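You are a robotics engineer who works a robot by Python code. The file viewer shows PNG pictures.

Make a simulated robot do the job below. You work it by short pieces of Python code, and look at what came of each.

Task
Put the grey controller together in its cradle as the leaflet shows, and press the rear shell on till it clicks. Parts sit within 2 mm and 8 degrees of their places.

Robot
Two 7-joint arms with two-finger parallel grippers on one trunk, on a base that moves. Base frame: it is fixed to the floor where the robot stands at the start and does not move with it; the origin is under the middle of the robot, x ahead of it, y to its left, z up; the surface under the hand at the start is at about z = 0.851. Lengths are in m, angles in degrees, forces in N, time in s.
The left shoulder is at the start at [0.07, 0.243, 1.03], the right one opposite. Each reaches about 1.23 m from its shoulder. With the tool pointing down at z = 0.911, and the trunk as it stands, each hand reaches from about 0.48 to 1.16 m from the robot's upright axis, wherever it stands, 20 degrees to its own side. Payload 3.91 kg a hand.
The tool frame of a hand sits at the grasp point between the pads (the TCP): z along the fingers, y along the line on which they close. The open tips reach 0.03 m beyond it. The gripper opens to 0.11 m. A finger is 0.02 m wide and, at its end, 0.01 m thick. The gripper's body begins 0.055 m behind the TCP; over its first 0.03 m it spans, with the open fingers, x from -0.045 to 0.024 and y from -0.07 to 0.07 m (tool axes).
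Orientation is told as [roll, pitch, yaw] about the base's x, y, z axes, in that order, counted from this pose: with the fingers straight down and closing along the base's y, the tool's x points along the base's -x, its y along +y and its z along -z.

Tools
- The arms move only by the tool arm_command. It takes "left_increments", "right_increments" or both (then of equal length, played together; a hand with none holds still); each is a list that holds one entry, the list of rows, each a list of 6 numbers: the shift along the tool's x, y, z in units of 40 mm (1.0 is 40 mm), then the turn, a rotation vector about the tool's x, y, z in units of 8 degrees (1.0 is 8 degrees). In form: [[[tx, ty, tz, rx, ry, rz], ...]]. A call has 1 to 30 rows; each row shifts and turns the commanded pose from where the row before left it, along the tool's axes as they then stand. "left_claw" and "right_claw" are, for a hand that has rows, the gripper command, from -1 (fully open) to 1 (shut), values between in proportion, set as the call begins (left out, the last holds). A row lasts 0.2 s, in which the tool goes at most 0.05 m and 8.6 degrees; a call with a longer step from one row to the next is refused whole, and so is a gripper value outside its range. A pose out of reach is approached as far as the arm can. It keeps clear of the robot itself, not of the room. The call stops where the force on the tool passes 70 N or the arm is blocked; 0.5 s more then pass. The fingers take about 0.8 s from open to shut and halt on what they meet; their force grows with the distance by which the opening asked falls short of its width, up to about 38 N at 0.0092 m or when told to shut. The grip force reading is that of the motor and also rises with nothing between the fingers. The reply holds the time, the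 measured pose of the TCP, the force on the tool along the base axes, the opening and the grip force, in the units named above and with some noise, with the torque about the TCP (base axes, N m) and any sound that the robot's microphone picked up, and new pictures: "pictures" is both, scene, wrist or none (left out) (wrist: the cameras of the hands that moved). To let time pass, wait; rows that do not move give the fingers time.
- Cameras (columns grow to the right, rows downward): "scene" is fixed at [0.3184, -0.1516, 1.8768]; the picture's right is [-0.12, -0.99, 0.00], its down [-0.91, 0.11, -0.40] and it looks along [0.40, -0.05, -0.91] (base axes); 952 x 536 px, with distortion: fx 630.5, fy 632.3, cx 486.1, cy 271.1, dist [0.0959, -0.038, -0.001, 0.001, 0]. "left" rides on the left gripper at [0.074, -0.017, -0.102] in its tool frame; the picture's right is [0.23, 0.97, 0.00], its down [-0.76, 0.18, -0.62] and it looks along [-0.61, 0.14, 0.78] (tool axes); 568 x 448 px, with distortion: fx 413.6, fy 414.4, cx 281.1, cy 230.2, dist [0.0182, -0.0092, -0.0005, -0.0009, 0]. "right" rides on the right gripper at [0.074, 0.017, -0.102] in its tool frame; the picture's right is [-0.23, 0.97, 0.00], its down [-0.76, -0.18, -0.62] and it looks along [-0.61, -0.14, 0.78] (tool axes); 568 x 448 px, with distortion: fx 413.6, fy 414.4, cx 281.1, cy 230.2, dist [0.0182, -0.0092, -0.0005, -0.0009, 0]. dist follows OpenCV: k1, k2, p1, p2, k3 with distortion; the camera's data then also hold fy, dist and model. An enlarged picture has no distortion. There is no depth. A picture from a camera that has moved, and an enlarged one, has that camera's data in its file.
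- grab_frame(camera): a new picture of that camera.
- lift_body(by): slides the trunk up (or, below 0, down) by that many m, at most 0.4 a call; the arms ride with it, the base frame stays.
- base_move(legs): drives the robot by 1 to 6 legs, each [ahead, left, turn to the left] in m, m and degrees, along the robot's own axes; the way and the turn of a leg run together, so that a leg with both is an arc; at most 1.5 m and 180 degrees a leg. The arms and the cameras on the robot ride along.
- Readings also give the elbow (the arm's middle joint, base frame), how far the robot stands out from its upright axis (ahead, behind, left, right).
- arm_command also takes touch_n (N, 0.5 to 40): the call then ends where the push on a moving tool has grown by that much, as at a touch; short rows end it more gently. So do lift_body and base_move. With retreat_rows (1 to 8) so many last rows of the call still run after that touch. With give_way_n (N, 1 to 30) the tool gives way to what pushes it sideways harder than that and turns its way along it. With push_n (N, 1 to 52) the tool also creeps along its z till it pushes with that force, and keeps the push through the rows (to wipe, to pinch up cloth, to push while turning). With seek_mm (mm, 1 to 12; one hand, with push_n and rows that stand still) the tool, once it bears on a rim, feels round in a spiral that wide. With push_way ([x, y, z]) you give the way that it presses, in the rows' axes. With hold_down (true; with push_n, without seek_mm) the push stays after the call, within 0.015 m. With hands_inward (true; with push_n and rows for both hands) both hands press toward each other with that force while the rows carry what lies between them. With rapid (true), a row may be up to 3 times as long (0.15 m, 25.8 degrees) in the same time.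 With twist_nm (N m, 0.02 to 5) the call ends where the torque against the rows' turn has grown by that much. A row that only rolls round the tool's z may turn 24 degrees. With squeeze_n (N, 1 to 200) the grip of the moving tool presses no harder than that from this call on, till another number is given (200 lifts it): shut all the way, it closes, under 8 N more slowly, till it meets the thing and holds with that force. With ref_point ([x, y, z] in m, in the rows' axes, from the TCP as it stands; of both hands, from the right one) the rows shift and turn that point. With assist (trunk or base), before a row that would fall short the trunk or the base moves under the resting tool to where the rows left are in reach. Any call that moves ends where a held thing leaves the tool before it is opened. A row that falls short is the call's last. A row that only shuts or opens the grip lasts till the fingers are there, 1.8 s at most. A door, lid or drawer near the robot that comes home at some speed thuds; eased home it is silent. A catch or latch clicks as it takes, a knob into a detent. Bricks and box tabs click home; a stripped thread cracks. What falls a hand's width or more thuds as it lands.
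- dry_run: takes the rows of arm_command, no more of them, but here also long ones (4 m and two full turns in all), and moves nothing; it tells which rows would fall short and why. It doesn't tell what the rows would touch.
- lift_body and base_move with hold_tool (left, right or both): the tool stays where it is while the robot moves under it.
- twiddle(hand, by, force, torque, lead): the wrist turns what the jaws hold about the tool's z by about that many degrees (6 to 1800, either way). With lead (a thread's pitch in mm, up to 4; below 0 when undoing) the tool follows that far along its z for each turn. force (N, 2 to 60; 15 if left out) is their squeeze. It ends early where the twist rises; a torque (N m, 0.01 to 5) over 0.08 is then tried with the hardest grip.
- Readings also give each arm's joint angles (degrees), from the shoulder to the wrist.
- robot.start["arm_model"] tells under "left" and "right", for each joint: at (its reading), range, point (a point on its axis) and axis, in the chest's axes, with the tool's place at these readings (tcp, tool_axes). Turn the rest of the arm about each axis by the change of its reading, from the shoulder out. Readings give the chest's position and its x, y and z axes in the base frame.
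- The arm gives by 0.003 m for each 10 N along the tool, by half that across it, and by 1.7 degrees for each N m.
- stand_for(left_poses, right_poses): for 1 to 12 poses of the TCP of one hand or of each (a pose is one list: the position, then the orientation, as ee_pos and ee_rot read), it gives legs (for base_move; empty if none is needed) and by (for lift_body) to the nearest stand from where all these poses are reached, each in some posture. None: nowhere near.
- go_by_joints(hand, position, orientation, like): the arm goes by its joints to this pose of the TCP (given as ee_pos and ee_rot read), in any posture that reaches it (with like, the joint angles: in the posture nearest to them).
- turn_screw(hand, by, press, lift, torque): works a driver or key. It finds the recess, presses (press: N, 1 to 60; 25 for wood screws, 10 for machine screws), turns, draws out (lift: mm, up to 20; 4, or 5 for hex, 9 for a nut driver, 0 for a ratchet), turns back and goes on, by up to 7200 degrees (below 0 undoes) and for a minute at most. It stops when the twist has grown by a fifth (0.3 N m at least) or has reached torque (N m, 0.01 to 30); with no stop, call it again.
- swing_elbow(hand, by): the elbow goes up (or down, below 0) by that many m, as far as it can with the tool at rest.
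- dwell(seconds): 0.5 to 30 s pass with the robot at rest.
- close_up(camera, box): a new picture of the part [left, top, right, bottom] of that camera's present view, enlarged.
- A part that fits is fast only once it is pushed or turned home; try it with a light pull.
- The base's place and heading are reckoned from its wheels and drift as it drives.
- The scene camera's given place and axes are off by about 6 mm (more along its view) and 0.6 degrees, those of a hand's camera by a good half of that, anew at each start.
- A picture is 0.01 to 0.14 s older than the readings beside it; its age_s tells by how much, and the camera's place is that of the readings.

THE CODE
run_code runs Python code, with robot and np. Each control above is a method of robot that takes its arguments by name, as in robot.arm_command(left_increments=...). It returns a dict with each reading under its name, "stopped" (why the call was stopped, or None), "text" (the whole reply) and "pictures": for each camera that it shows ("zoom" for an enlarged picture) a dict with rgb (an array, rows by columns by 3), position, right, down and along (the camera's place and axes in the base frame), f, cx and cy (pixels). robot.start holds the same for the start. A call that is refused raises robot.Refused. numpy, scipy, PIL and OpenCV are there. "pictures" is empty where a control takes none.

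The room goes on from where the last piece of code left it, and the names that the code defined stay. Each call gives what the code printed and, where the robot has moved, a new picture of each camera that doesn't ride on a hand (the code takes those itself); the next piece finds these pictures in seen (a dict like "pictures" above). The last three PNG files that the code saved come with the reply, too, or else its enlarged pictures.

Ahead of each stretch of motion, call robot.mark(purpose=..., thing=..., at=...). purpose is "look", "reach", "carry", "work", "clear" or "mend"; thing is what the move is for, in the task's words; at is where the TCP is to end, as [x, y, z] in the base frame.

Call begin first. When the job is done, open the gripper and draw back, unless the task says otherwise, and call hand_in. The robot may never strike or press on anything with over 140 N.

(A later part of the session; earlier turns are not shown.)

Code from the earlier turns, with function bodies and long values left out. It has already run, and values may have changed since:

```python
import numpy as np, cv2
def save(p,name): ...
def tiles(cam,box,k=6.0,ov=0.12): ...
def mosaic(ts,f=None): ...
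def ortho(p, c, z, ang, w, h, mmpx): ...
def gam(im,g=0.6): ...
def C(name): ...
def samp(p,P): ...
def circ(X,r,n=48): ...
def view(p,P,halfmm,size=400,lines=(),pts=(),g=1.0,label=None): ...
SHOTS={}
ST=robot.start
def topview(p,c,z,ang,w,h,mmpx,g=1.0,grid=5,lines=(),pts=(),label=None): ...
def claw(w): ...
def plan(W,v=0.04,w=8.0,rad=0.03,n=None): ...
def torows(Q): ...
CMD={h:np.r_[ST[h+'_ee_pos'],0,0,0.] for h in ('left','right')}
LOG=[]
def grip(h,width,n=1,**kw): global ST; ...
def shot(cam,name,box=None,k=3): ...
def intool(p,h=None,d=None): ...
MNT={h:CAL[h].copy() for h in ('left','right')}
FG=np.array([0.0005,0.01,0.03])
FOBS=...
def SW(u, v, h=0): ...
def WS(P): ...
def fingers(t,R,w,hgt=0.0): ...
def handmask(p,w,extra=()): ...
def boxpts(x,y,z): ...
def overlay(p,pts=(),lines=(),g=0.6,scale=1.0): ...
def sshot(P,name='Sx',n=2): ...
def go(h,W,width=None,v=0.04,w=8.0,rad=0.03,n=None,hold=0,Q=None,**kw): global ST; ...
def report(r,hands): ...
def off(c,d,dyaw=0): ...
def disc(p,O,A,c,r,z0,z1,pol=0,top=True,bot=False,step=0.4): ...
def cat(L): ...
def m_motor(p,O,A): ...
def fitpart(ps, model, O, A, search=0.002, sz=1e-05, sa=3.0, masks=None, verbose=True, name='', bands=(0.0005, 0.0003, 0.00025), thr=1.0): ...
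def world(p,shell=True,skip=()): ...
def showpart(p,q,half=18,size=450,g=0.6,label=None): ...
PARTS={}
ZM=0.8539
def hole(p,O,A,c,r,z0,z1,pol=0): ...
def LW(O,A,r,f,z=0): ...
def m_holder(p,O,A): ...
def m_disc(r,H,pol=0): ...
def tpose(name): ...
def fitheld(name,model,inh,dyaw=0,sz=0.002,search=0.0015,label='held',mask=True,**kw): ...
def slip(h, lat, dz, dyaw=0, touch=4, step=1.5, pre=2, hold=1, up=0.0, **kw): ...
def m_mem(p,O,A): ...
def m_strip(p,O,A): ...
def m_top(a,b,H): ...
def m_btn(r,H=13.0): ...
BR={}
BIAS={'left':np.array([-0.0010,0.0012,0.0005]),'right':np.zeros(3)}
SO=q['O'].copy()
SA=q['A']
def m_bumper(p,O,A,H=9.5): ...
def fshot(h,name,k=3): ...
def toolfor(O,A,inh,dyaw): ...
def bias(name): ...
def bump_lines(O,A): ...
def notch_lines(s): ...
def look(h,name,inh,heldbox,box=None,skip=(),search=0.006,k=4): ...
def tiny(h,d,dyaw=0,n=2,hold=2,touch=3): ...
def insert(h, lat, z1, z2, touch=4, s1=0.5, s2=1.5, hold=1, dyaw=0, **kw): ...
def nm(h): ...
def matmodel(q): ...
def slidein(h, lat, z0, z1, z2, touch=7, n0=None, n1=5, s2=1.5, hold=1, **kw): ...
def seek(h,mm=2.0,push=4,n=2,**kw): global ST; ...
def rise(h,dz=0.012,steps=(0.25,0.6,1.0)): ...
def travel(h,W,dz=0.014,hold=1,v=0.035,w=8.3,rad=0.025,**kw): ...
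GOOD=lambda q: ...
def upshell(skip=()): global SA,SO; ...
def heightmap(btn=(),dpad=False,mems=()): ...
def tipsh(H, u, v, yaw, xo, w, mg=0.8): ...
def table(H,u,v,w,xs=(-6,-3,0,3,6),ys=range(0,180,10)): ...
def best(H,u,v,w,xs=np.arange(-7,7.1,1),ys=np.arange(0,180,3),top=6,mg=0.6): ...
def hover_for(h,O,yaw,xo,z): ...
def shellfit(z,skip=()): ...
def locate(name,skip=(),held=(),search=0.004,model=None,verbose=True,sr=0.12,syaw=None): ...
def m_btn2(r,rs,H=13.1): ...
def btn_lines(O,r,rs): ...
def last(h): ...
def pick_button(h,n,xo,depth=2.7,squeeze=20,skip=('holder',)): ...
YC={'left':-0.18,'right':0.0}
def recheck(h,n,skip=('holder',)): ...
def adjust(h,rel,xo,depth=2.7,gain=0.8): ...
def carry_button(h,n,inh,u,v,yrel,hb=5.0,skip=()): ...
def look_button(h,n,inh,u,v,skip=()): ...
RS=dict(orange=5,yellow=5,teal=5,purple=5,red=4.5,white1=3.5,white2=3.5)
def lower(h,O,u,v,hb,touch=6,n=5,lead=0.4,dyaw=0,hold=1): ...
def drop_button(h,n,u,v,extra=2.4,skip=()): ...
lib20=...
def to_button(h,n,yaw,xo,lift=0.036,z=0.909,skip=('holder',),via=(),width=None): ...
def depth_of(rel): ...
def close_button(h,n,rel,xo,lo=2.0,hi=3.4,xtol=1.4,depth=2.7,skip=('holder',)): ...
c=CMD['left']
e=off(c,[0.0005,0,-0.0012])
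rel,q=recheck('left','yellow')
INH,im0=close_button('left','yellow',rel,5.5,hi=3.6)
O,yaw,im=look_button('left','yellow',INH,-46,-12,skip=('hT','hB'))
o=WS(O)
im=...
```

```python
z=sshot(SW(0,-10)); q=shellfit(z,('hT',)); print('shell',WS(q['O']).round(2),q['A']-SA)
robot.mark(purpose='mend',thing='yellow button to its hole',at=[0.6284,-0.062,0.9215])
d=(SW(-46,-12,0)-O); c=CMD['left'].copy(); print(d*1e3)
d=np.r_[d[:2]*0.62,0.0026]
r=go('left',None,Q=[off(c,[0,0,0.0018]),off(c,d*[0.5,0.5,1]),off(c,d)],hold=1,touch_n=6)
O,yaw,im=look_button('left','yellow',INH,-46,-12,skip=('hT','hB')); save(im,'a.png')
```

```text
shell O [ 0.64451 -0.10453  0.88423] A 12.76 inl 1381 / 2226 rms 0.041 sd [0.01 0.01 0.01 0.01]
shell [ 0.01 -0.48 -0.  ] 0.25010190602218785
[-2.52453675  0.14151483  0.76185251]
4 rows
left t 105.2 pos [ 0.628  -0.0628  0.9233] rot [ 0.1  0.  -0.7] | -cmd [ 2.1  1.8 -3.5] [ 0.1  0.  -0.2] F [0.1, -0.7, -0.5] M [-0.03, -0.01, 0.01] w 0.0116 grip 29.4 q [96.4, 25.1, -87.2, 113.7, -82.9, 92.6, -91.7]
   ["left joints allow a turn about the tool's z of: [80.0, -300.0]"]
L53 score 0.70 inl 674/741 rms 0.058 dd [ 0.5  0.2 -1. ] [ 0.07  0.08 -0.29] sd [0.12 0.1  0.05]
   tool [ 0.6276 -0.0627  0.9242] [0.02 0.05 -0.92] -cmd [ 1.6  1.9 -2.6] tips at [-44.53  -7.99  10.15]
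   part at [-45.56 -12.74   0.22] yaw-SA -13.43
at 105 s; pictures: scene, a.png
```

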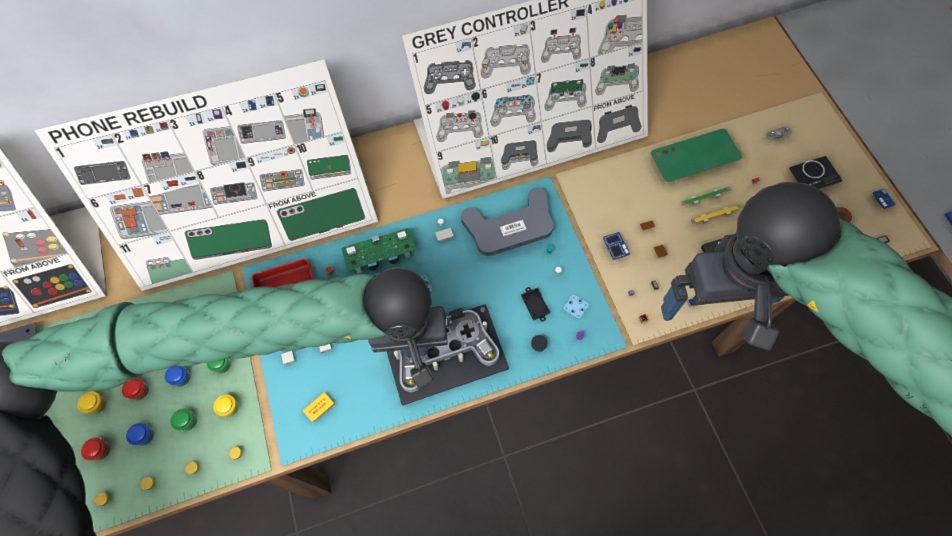

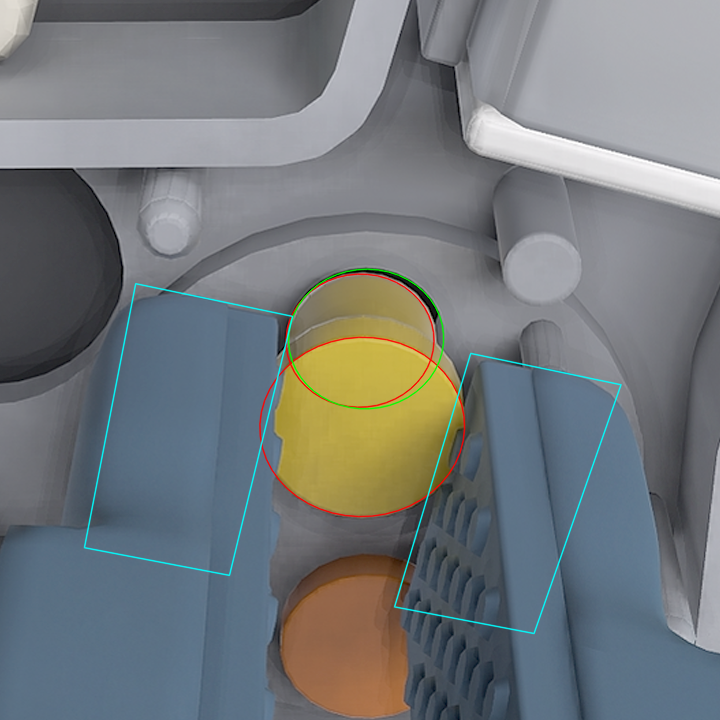

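```python
robot.mark(purpose='carry',thing='yellow button into its hole',at=[0.6284,-0.062,0.9215])
d=(SW(-46,-12,0)-O)*1e3; lat=d[:2]*min(1,0.4/np.linalg.norm(d[:2]))
r=insert('left',lat,1.2,1.4,touch=6,s1=0.6,s2=0.7)
O,yaw,im=look_button('left','yellow',INH,-46,-12,skip=('hT','hB')); 
o=WS(O)
if o[2]<-1.9 and np.hypot(o[0]+46,o[1]+12)<0.75:
    im2=drop_button('left','yellow',-46,-12,skip=('hT','hB')); im=np.hstack([im,cv2.resize(im2,(720,720))])
save(im,'a.png')
```

```text
7 rows
left t 106.8 pos [ 0.6283 -0.0612  0.9207] rot [ 0.1  0.  -0.7] | -cmd [ 2.1  3.2 -3.5] [ 0.1  0.  -0.2] F [-0.6, 0.9, 0.5] M [-0.02, -0.02, 0.03] w 0.0116 grip 29.5 q [96.2, 25.2, -87.3, 113.7, -83.1, 92.5, -91.8]
   ["left joints allow a turn about the tool's z of: [80.0, -300.0]"]
L54 score 0.74 inl 662/721 rms 0.059 dd [-0.7  0.1 -0.2] [-0.03  0.05 -0.19] sd [0.12 0.1  0.05]
   tool [ 0.6282 -0.062   0.9217] [0.06 0.08 -0.89] -cmd [ 2.   2.4 -2.4] tips at [-45.1   -7.22   7.72]
   part at [-46.14 -11.98  -2.21] yaw-SA -13.4
left t 107.7 pos [ 0.6279 -0.0611  0.9205] rot [ 0.1  0.1 -0.7] | -cmd [ 1.7  3.3 -3.7] [ 0.1  0.1 -0.2] F [-0.7, 0.5, 0.7] M [0.03, 0.02, 0.02] w 0.0172 grip 0.1 q [96.2, 25.2, -87.3, 113.7, -83.1, 92.5, -91.8]
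   ["left joints allow a turn about the tool's z of: [80.0, -300.0]"]
L55 score 0.75 inl 622/680 rms 0.060 dd [-0.4  0.2 -0.2] [-0.02  0.05 -0.24] sd [0.11 0.1  0.05]
   tool [ 0.6277 -0.0618  0.9216] [0.05 0.13 -0.94] -cmd [ 1.5  2.6 -2.6] tips at [-45.43  -7.69   7.52]
yellow O [ 0.62337 -0.06192  0.88632] A 0.0 inl 101 / 102 rms 0.023 sd [0.14 0.04 0.26 0.01]
top at [-46.17 -11.89   2.1 ]
at 108 s; pictures: scene, a.png
```

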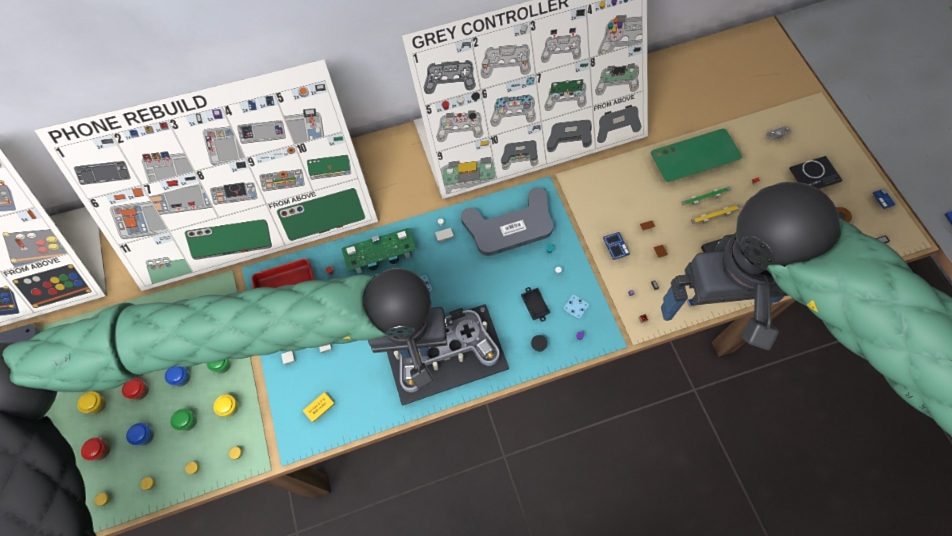

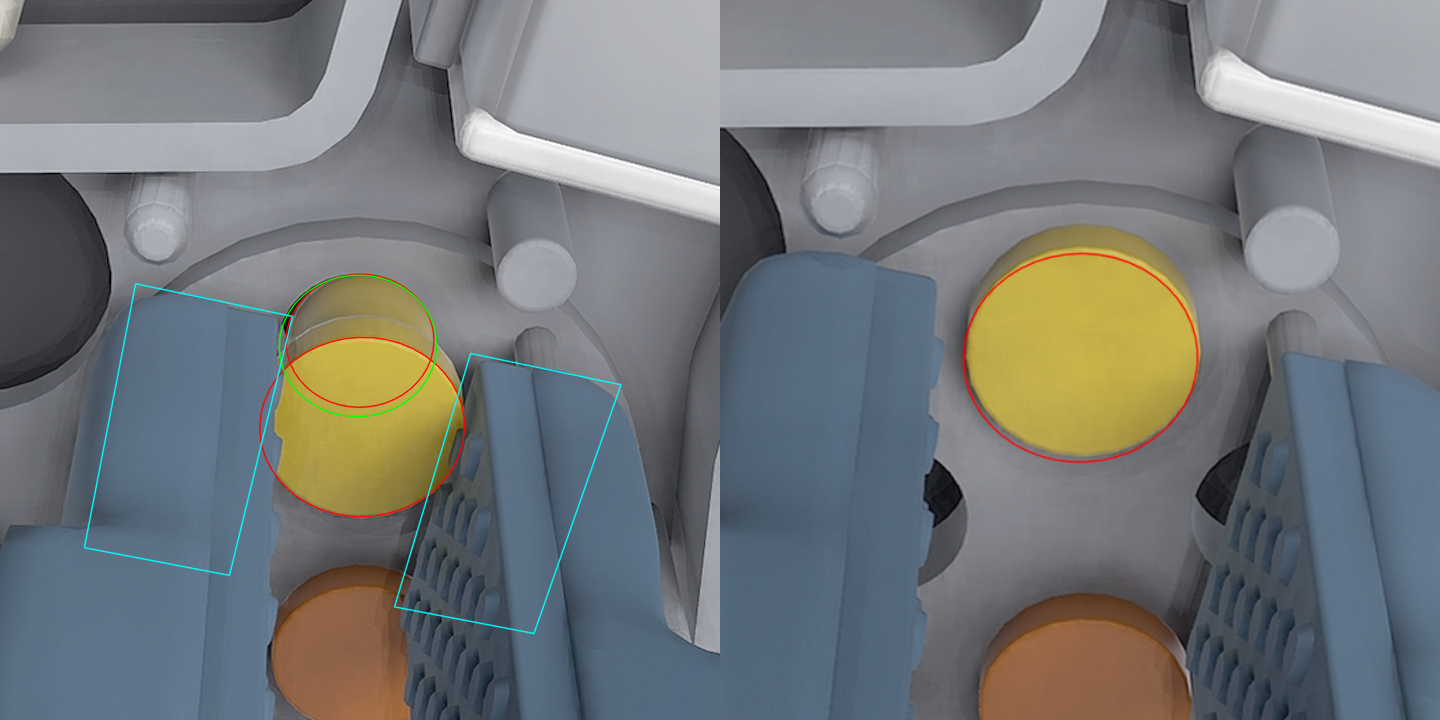

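```python
r=robot.grab_frame(camera='scene'); p=r['pictures']['scene']; save(p,'scene.png')
save(gam(ortho(C('S0'),(0.72,-0.13),ZM,12.57,640,460,0.45),0.8),'ortho0.png')
print(r['text'])
```

```text
taken
at 108 s; pictures: scene.png, ortho0.png
```

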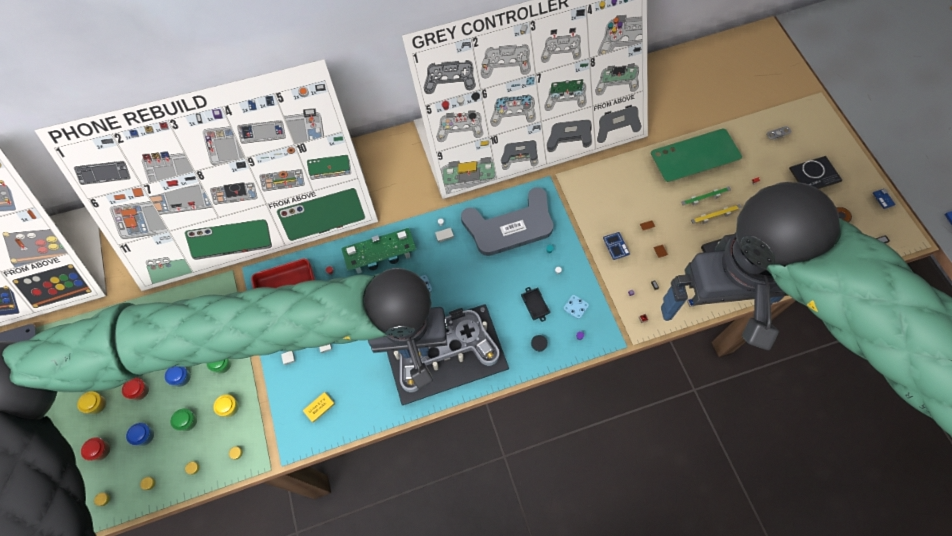

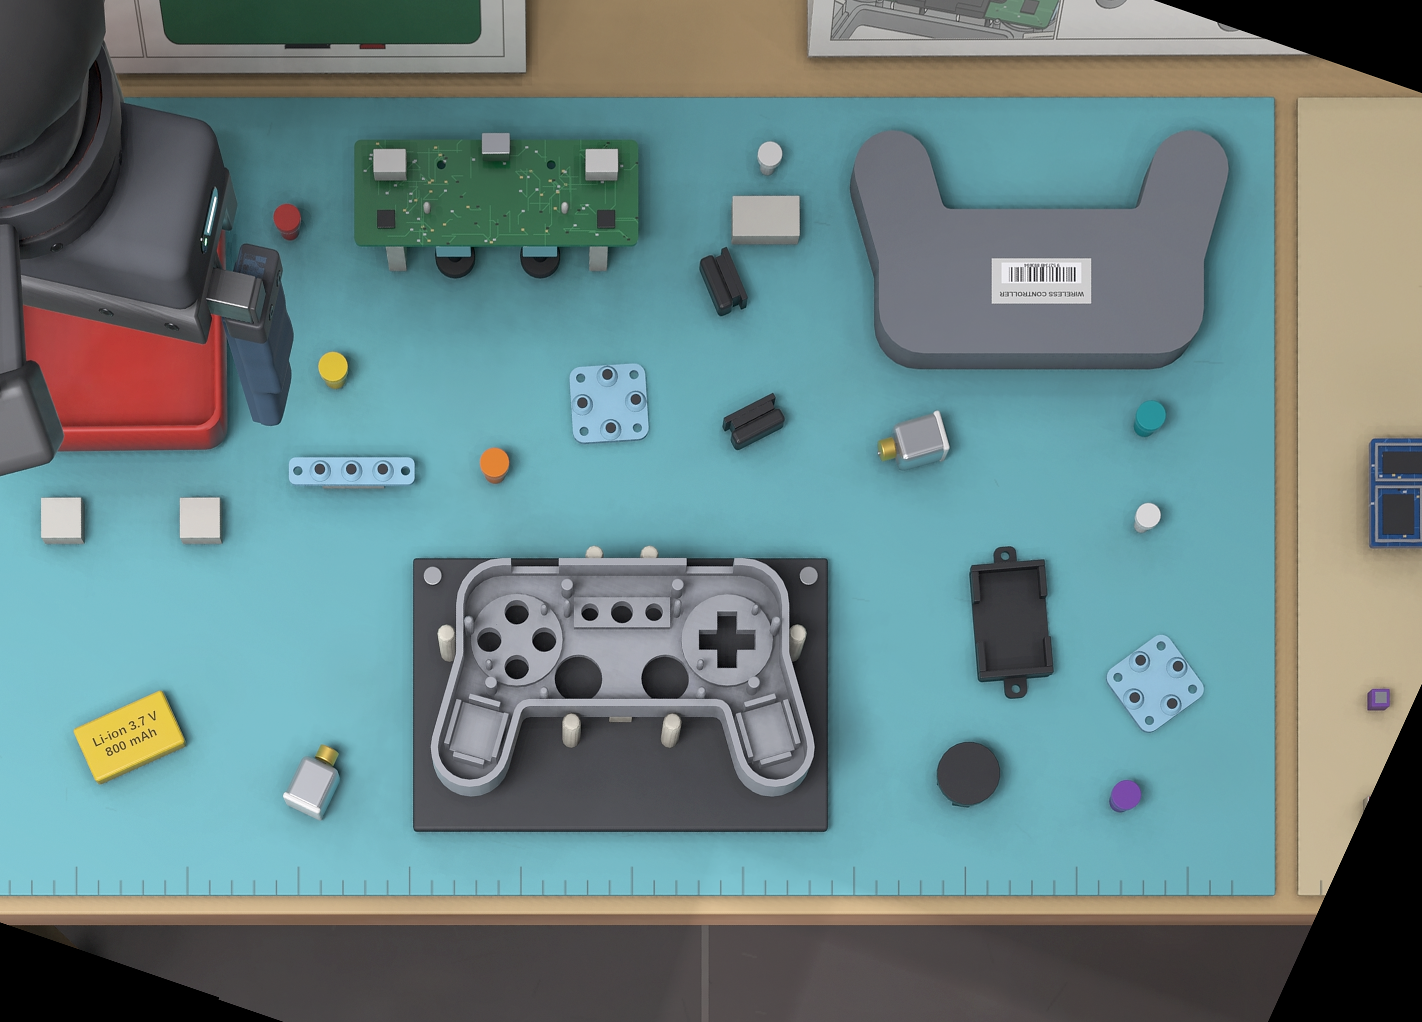

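```python
m=mosaic(tiles('scene',[400,0,660,200],k=6)); print(m['rgb'].shape)
save(m['rgb'],'leaf.png')
```

```text
(1187, 1564, 3)
at 108 s; pictures: leaf.png
```

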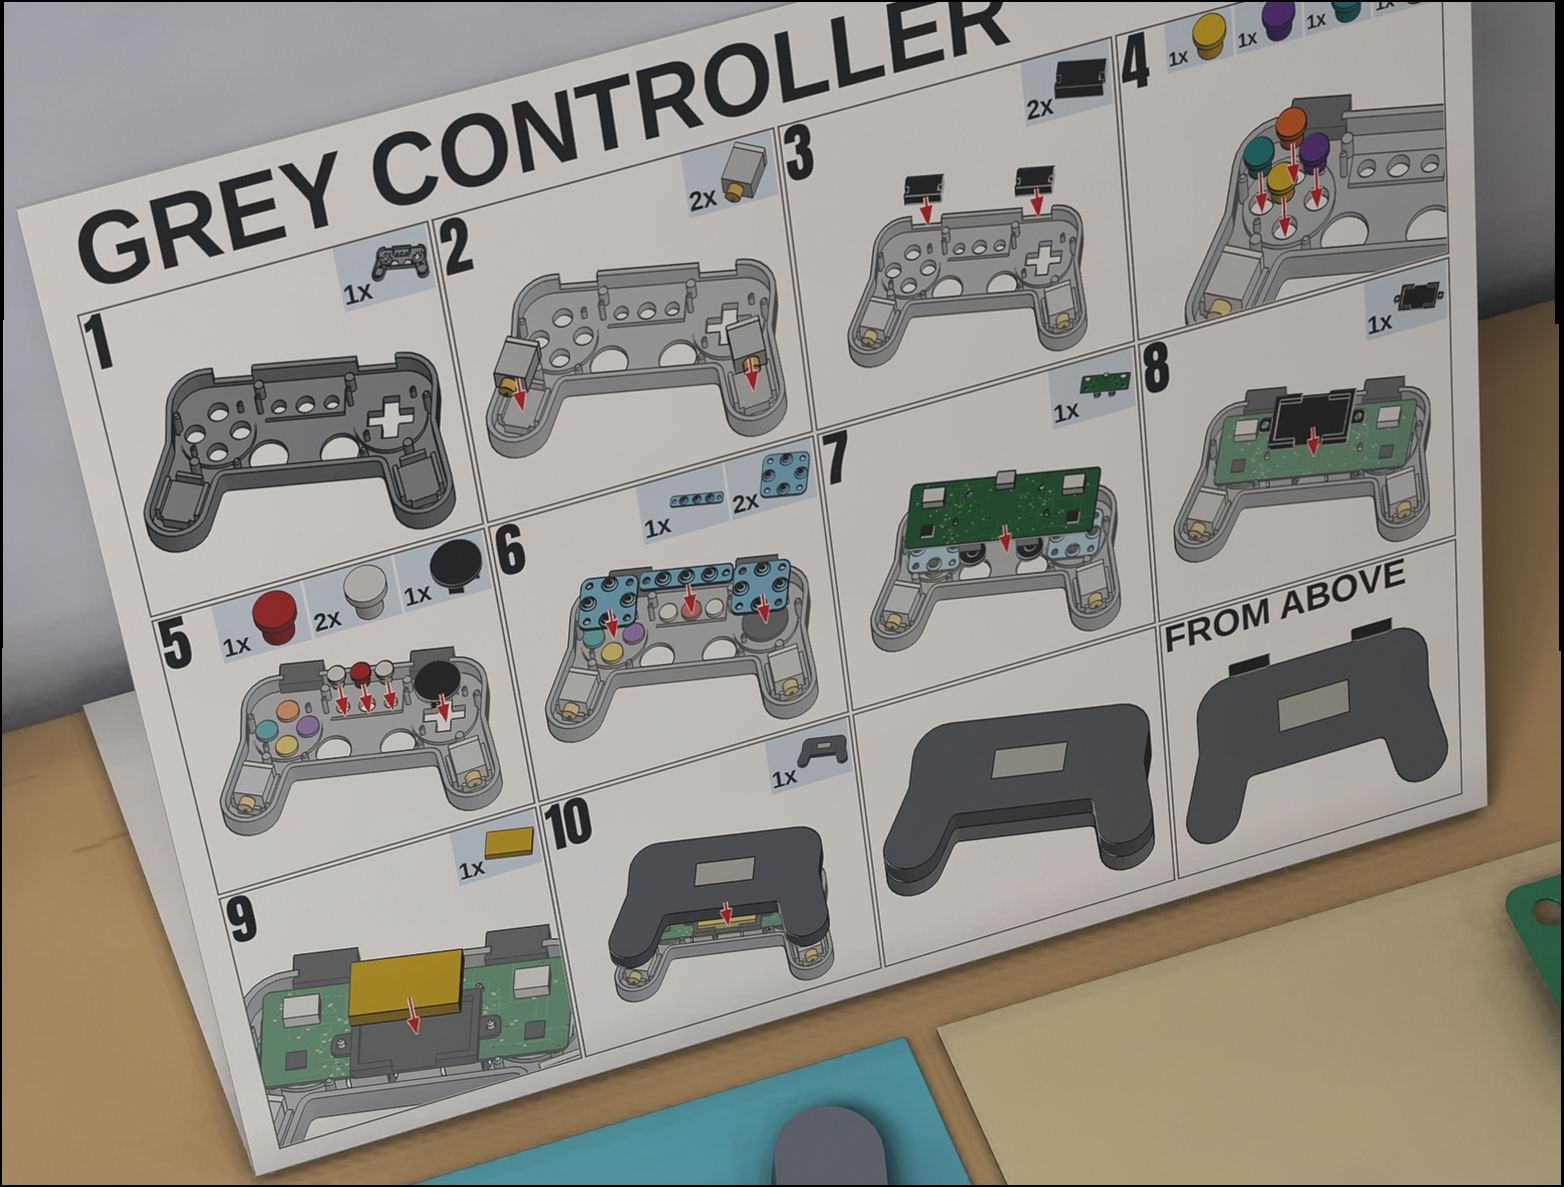

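```python
src='''
def qtravel(h,W,N=None,dz=0.014,v=0.035,w=8.3,rad=0.025):
    Q0=rise(h,dz) if dz else []; s=Q0[-1] if dz else CMD[h]
    return Q0+list(plan([s]+list(W),v,w,rad,n=(N-len(Q0)) if N else None)[1:])
def go2(QS,widths={},hold=1,**kw):
    global ST
    N=max(len(q) for q in QS.values()); a={}
    for h,Q in QS.items():
        Q=list(Q)+[Q[-1]]*(N-len(Q)); a[h+'_increments']=[torows(np.array([CMD[h]]+Q))+[[0.]*6]*hold]
        if widths.get(h) is not None: a[h+'_claw']=claw(widths[h])
    r=robot.arm_command(**a,**kw); ST=r
    for h,Q in QS.items(): CMD[h]=np.array(Q[-1]).copy(); LOG.append((h,CMD[h].copy(),r))
    print(N+hold,'rows'); report(r,list(QS)); return r
def dry(QS):
    N=max(len(q) for q in QS.values()); a={}
    for h,Q in QS.items():
        Q=list(Q)+[Q[-1]]*(N-len(Q)); a[h+'_increments']=[torows(np.array([CMD[h]]+Q))]
    r=robot.dry_run(**a); print(r['text'][:700]); return r
'''
open('lib20.py','w').write(src); exec(src)
c=CMD['left']; TL=np.array([0.775,0.14,0.975,0,0,12.5])
a=c.copy(); a[2]+=0.05; a[:2]+=(TL-c)[:2]*0.12; a[5]+=1
QL=qtravel('left',[a,TL])
TR=hover_for('right',PARTS['teal']['O'],0.0,6.0,0.915); b=TR.copy(); b[2]+=0.05; b[:2]-=(TR-CMD['right'])[:2]*0.08
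QR=qtravel('right',[b,TR],dz=0)
print(len(QL),len(QR),TR)
N=max(len(QL),len(QR)); QL=qtravel('left',[a,TL],N); QR=qtravel('right',[b,TR],N,dz=0)
r=dry({'left':QL,'right':QR})
```

```text
13 13 [ 0.80509673 -0.31178905  0.915       0.          0.          0.        ]
every row is in reach
at 108 s; pictures: scene
```

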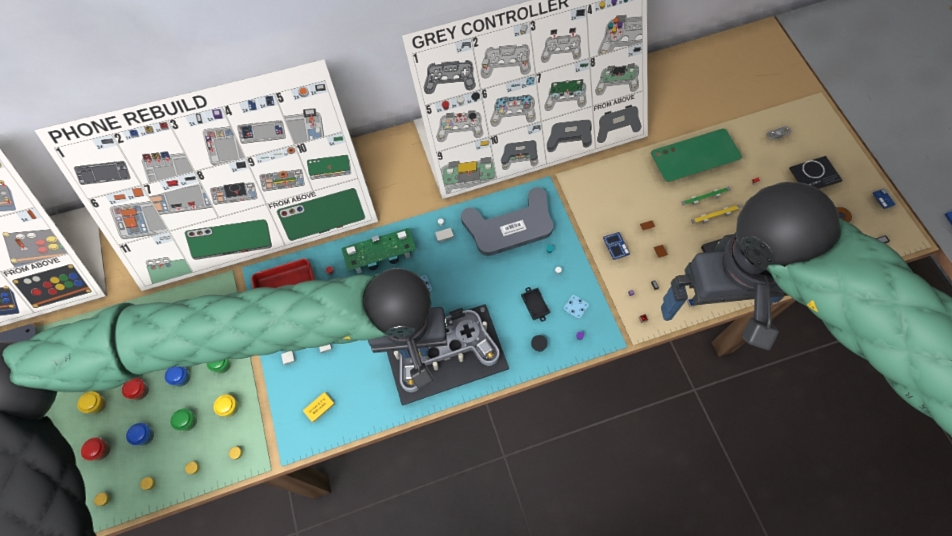

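```python
robot.mark(purpose='reach',thing='teal button',at=[float(TR[0]),float(TR[1]),0.894])
r=go2({'left':QL,'right':QR},{'right':0.03})
m=fshot('right',nm('right')); GOOD=lambda q:world(q,False,skip=('holder',)); p=locate(m['name'],model=GOOD,search=0.006)
t,R,yaw=tpose(m['name'])
save(overlay(p,pts=[GOOD(p)[0]],lines=[(f,(0,255,255)) for f in fingers(t,R,ST['right_width'])]),'a.png')
```

```text
14 rows
left t 111.6 pos [0.7754 0.1429 0.9698] rot [ 0.  -0.2 12.3] | -cmd [ 0.4  2.9 -5.2] [ 0.  -0.2 -0.2] F [-0.6, -0.1, -0.2] M [-0.01, 0.02, -0.01] w 0.0153 grip 0.0 q [98.3, 40.2, -86.2, 101.6, -82.5, 97.4, -105.6]
right t 111.6 pos [ 0.8028 -0.3111  0.9134] rot [0.1 0.2 0. ] | -cmd [-2.3  0.7 -1.6] [0.1 0.2 0. ] F [-0.4, 0.2, 0.4] M [0.01, 0.01, -0.01] w 0.0301 grip 0.0 q [-48.5, 139.1, 39.1, 99.6, -61.6, 66.9, -141.1]
   ["left joints allow a turn about the tool's z of: [60.0, -280.0]", "right joints allow a turn about the tool's z of: [320.0, -30.0]"]
R56 score 0.77 inl 173/186 rms 0.050 dd [-0.8 -0.1 -0.8] [-0.04  0.05  0.15] sd [0.31 0.34 0.1 ]
   tool [ 0.8016 -0.3115  0.9159] [-0.01 0.17 0.15] -cmd [-3.5  0.3  0.9] tips at [236.05 107.98   1.86]
at 112 s; pictures: scene, a.png
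```

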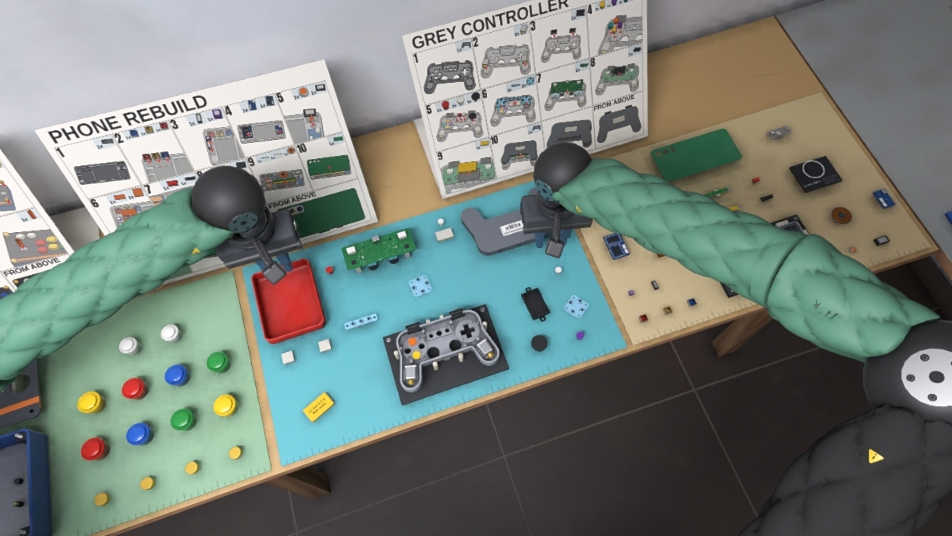

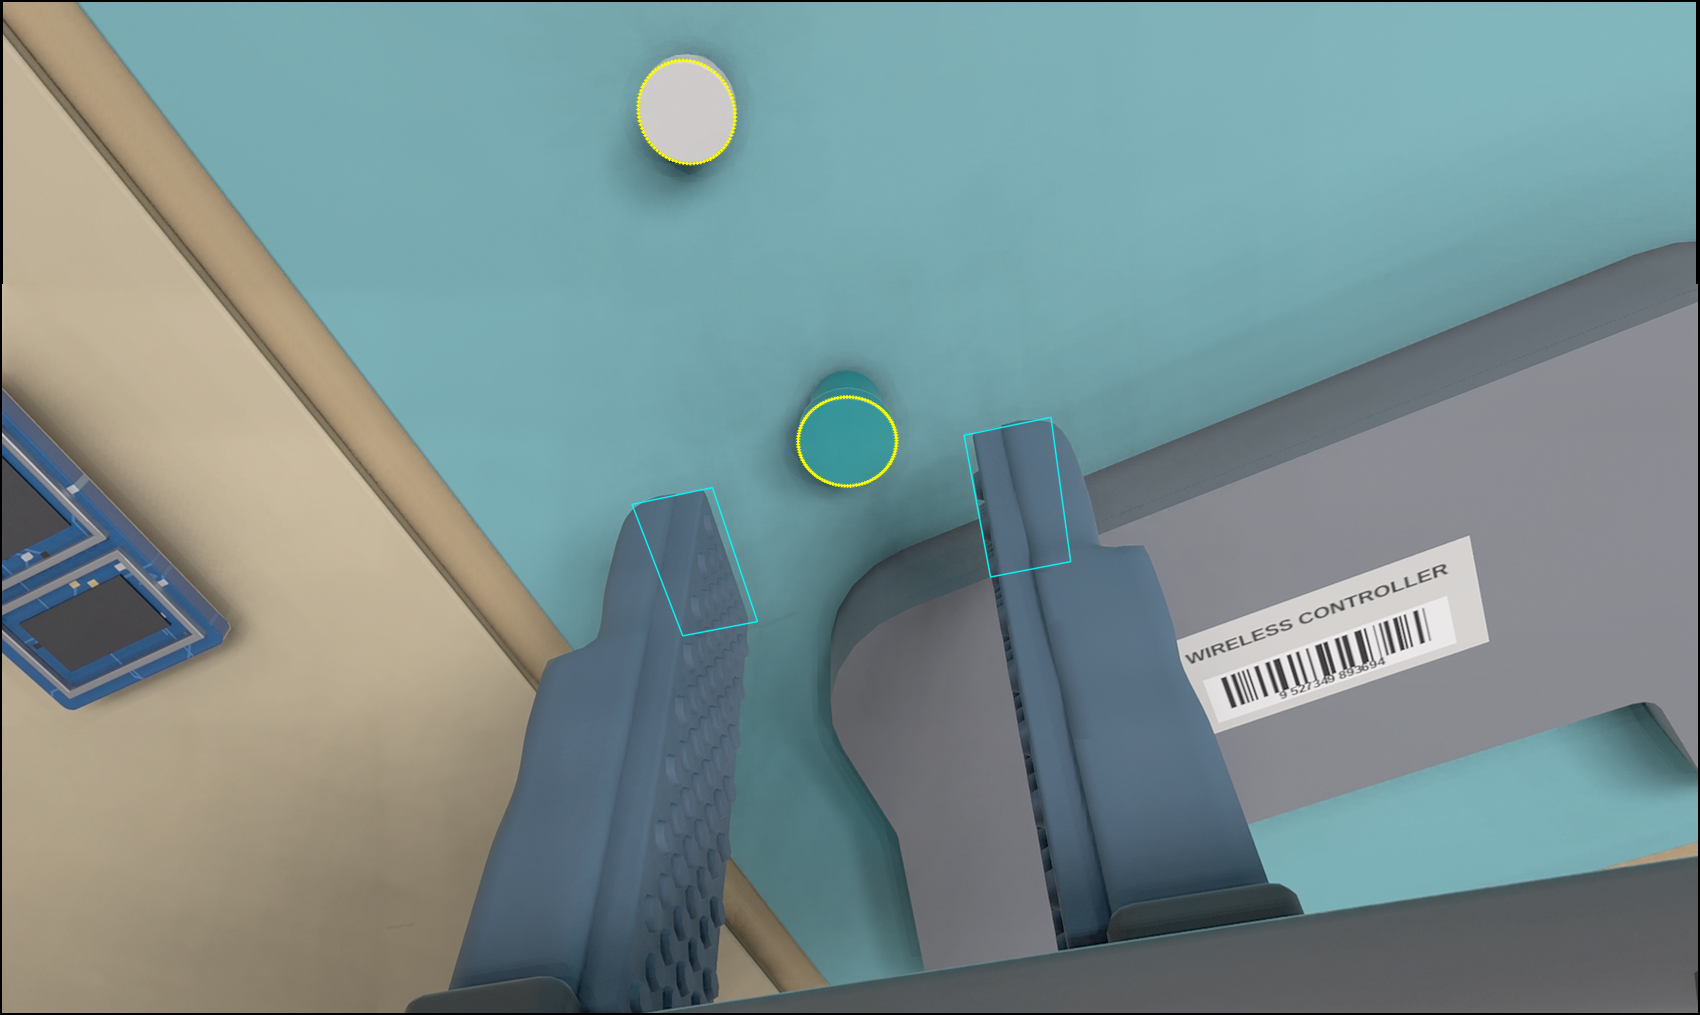

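```python
z=upshell(('hT','hB'))
ws=[(n,s['st']['left_width']) for n,s in SHOTS.items() if s.get('cam')=='left' and 'st' in s and 'left_width' in s['st']]
print([(n,w) for n,w in ws if 0.024<w<0.036])
def toolview(name,mir=False,half=30,px=0.06,x=0.010):
    s=SHOTS[name]; q=intool(s); g=np.arange(-half,half,px)/1000; zz=np.arange(0.034,0.004,-px/1000)
    Y,Z=np.meshgrid(g*(-1 if mir else 1),zz); P=np.stack([np.full(Y.shape,x),Y,Z],-1); v,ok=samp(q,P); return gam(np.clip(v,0,255).astype(np.uint8),0.7)
n0=min(ws,key=lambda a:abs(a[1]-0.0301))[0]; print(n0)
A_=toolview('R56'); B_=toolview(n0,True)
for im in (A_,B_):
    cv2.line(im,(0,70),(1000,70),(255,0,0),1); 
    for y in (-15,15): cv2.line(im,(int(500+y/0.06),0),(int(500+y/0.06),500),(255,0,0),1)
save(np.vstack([A_,B_]),'a.png'); save(topview(z,SW(0,-10),SO[2]+0.003,SA,190,120,0.15,g=0.7,grid=0),'b.png')
```

```text
shell O [ 0.6445  -0.1048   0.88423] A 12.78 inl 2029 / 2151 rms 0.037 sd [0.01 0.   0.01 0.01]
shell moved [ 0.27 -0.55  0.  ] 0.26
[('L2', 0.0338), ('L3', 0.034), ('L3b', 0.034), ('L4', 0.034)]
L2
at 112 s; pictures: a.png, b.png
```

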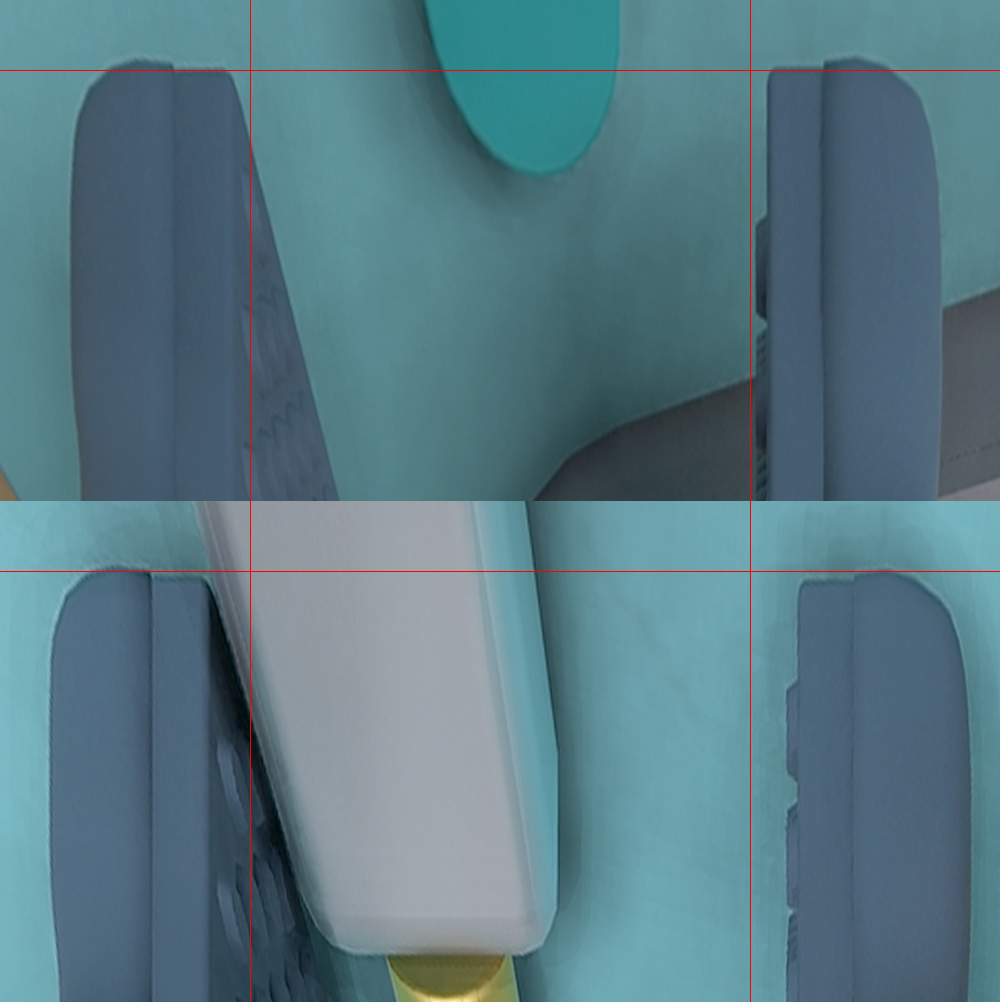

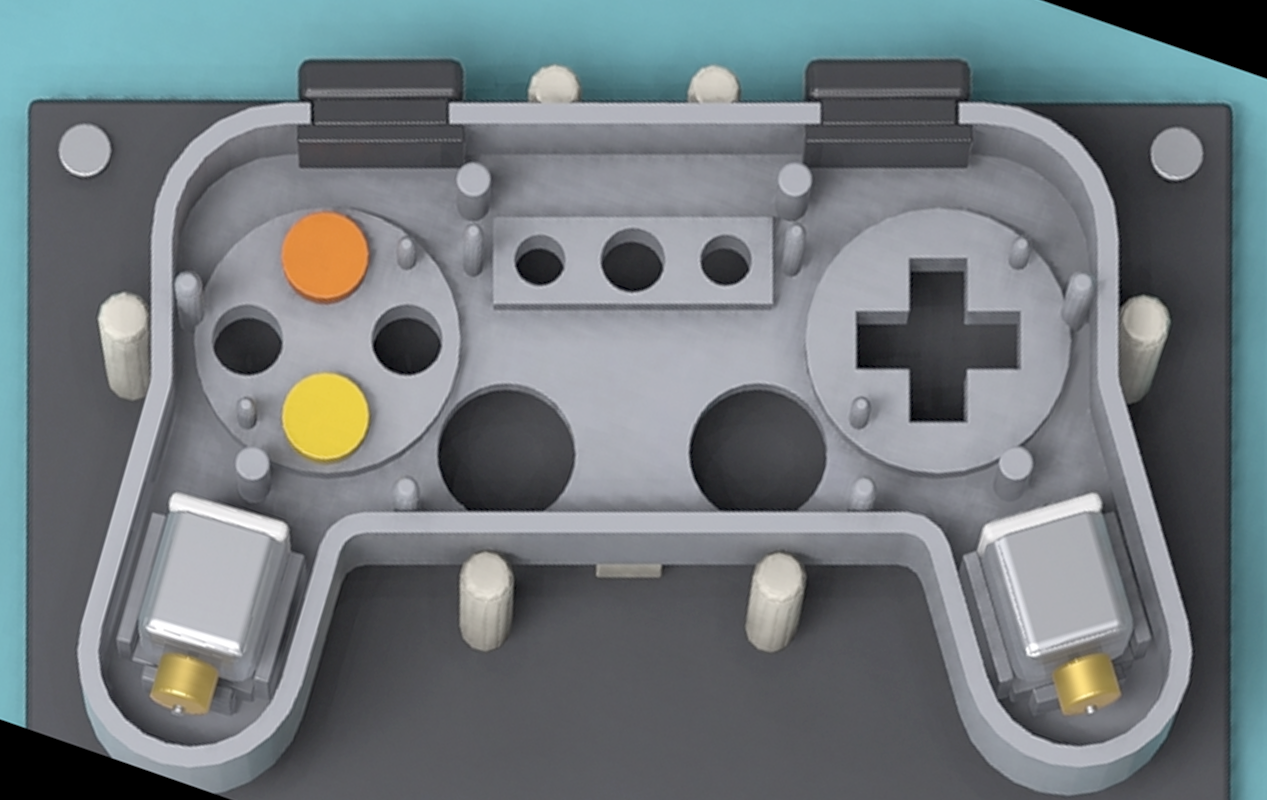

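```python
def fview(name,s,w,mir=False,px=0.03,x=0.010,zr=(0.033,0.012)):
    sh=SHOTS[name]; q=intool(sh); g=s*w/2+np.arange(-7,7,px)/1000+s*0.005; zz=np.arange(zr[0],zr[1],-px/1000)
    Y,Z=np.meshgrid(g*(-1 if mir else 1),zz); P=np.stack([np.full(Y.shape,x),Y,Z],-1); v,ok=samp(q,P); im=gam(np.clip(v,0,255).astype(np.uint8),0.6).copy()
    cv2.line(im,(0,int((zr[0]-0.0298)*1e3/px)),(20,int((zr[0]-0.0298)*1e3/px)),(255,0,0),1)
    c=int((7-s*5)/px); cv2.line(im,(c,0),(c,40),(255,0,0),1)
    return im
print([(p_.get('name'),h_,w_,sy,sx) for p_,h_,w_,sy,sx,uv in FOBS],FG,MNT)
rows=[]
for n_,w_,mir in (('R0',0.11,False),('L0',0.11,True),('R56',0.030,False),('L3',0.034,True)):
    rows.append(np.hstack([fview(n_,s_,w_,mir,zr=(0.033,0.022)) for s_ in (-1,1)]))
save(np.vstack(rows),'a.png'); print(robot.start['left_width'],robot.start['right_width'])
```

```text
[('L1f', 'left', 0.0396, -1, 1), ('L1f', 'left', 0.0396, 1, 1), ('L1f', 'left', 0.0396, 1, -1), (None, 'left', 0.1099, -1, 1), (None, 'left', 0.1099, -1, -1), (None, 'right', 0.1099, -1, 1), (None, 'right', 0.1099, -1, -1), (None, 'right', 0.1099, 1, 1), (None, 'right', 0.1099, 1, -1)] [0.00097466 0.00981125 0.02980094] {'left': array([-0.00132749, -0.00281701,  0.00134122,  0.00470392,  0.00019074,
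        0.00365935]), 'right': array([-0.00201925, -0.00461278, -0.00051342, -0.00325056,  0.00397273,
       -0.00071096])}
0.1099 0.1099
at 112 s; pictures: a.png
```

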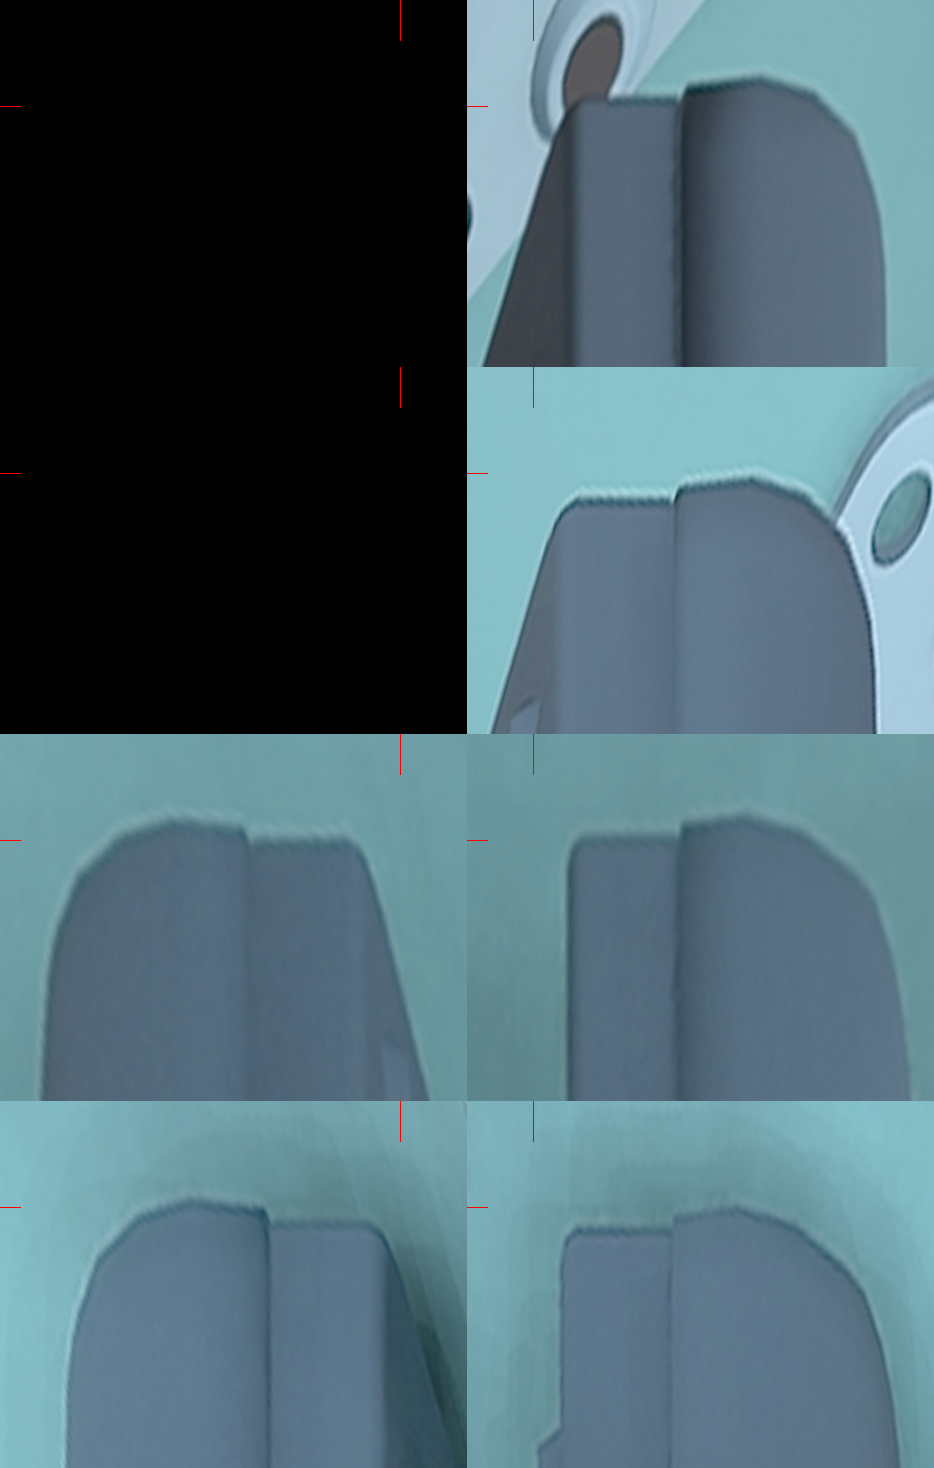

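```python
MNT['right'][1]+=0.00026; YC['right']=-0.07
src='''
WO={'left':1.4,'right':2.1}
def close_button(h,n,rel,xo,lo=2.0,hi=3.4,xtol=1.4,depth=2.7,skip=('holder',)):
    for i in range(2):
        if lo<depth_of(rel)<hi and abs(rel[1]-YC[h])<1.1 and abs(rel[0]-xo)<xtol: break
        adjust(h,rel,xo,depth); rel,q=recheck(h,n,skip)
    assert lo-0.2<depth_of(rel)<hi+0.3 and abs(rel[1]-YC[h])<1.5
    grip(h,0.0,squeeze_n=30); rel,q=recheck(h,n,skip)
    print('width short by',round(2*BR[n]-ST[h+'_width']*1e3,2))
    t,R,_=tpose(last(h))
    return np.array([rel[0],YC[h],rel[2]]),view(C(last(h)),q['O']+[0,0,.007],16,720,lines=btn_lines(q['O'],BR[n],RS[n]),g=0.7)
def drop_button(h,n,u,v,extra=3.8,skip=()):
    r_=BR[n]; t,R,yaw=tpose(last(h))
    robot.mark(purpose='clear',thing=n+' button',at=[float(t[0]),float(t[1]),float(t[2]+0.03)])
    grip(h,ST[h+'_width']+extra/1000,n=2)
    m=shot(h,nm(h),[90,0,500,230] if h=='left' else [68,0,478,230],k=4); p=locate(m['name'],search=0.005,skip=skip,held=[boxpts((-.014,.014),(-.007,.007),(.028,.04))])
    q=fitpart(p,m_btn(r_,0),SW(u,v,3.0),0,search=0.001,sz=0.002,sa=0.01,name=n,masks=[handmask(m,ST[h+'_width']+0.001)]); print('top at',WS(q['O']).round(2))
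    return view(p,SW(u,v,3),20,600,lines=[circ(SW(u,v,3),r_/1000)],g=0.6)
'''
open('lib21.py','w').write(src); exec(src)
rel,q=pick_button('right','teal',6.0,depth=2.6)
p=C(last('right')); t,R,yaw=tpose(last('right'))
save(overlay(p,pts=[GOOD(p)[0]],lines=[(f,(0,255,255)) for f in fingers(t,R,ST['right_width'])]),'a.png')
```

```text
teal O [ 0.79914 -0.31181  0.8539 ] A 0.0 inl 91 / 102 rms 0.06 sd [0.03 0.02 0.01 0.01]
6 rows
right t 113.0 pos [ 0.8071 -0.3115  0.8936] rot [0.2 0.2 0. ] | -cmd [-1.7  0.6  0.1] [0.2 0.2 0. ] F [-0.6, -0.3, -0.1] M [0.01, -0.03, 0.0] w 0.0225 grip 0.0 q [-50.0, 139.5, 38.7, 99.1, -62.2, 65.5, -141.1]
   ["right joints allow a turn about the tool's z of: [320.0, -30.0]"]
R57 score 0.75 inl 172/186 rms 0.043 dd [-1.1  1.  -1.9] [-0.04  0.03  0.07] sd [0.27 0.29 0.08]
   tool [ 0.8063 -0.3122  0.8954] [0.07 0.23 0.14] -cmd [-2.5 -0.1  1.9] tips at [237.94 111.85 -18.67]
teal O [ 0.79912 -0.31179  0.8539 ] A 0.0 inl 93 / 102 rms 0.058 sd [0.03 0.02 0.01 0.01]
button in tool frame [ 7.04  0.33 41.48] grip depth 1.42
at 113 s; pictures: scene, a.png
```

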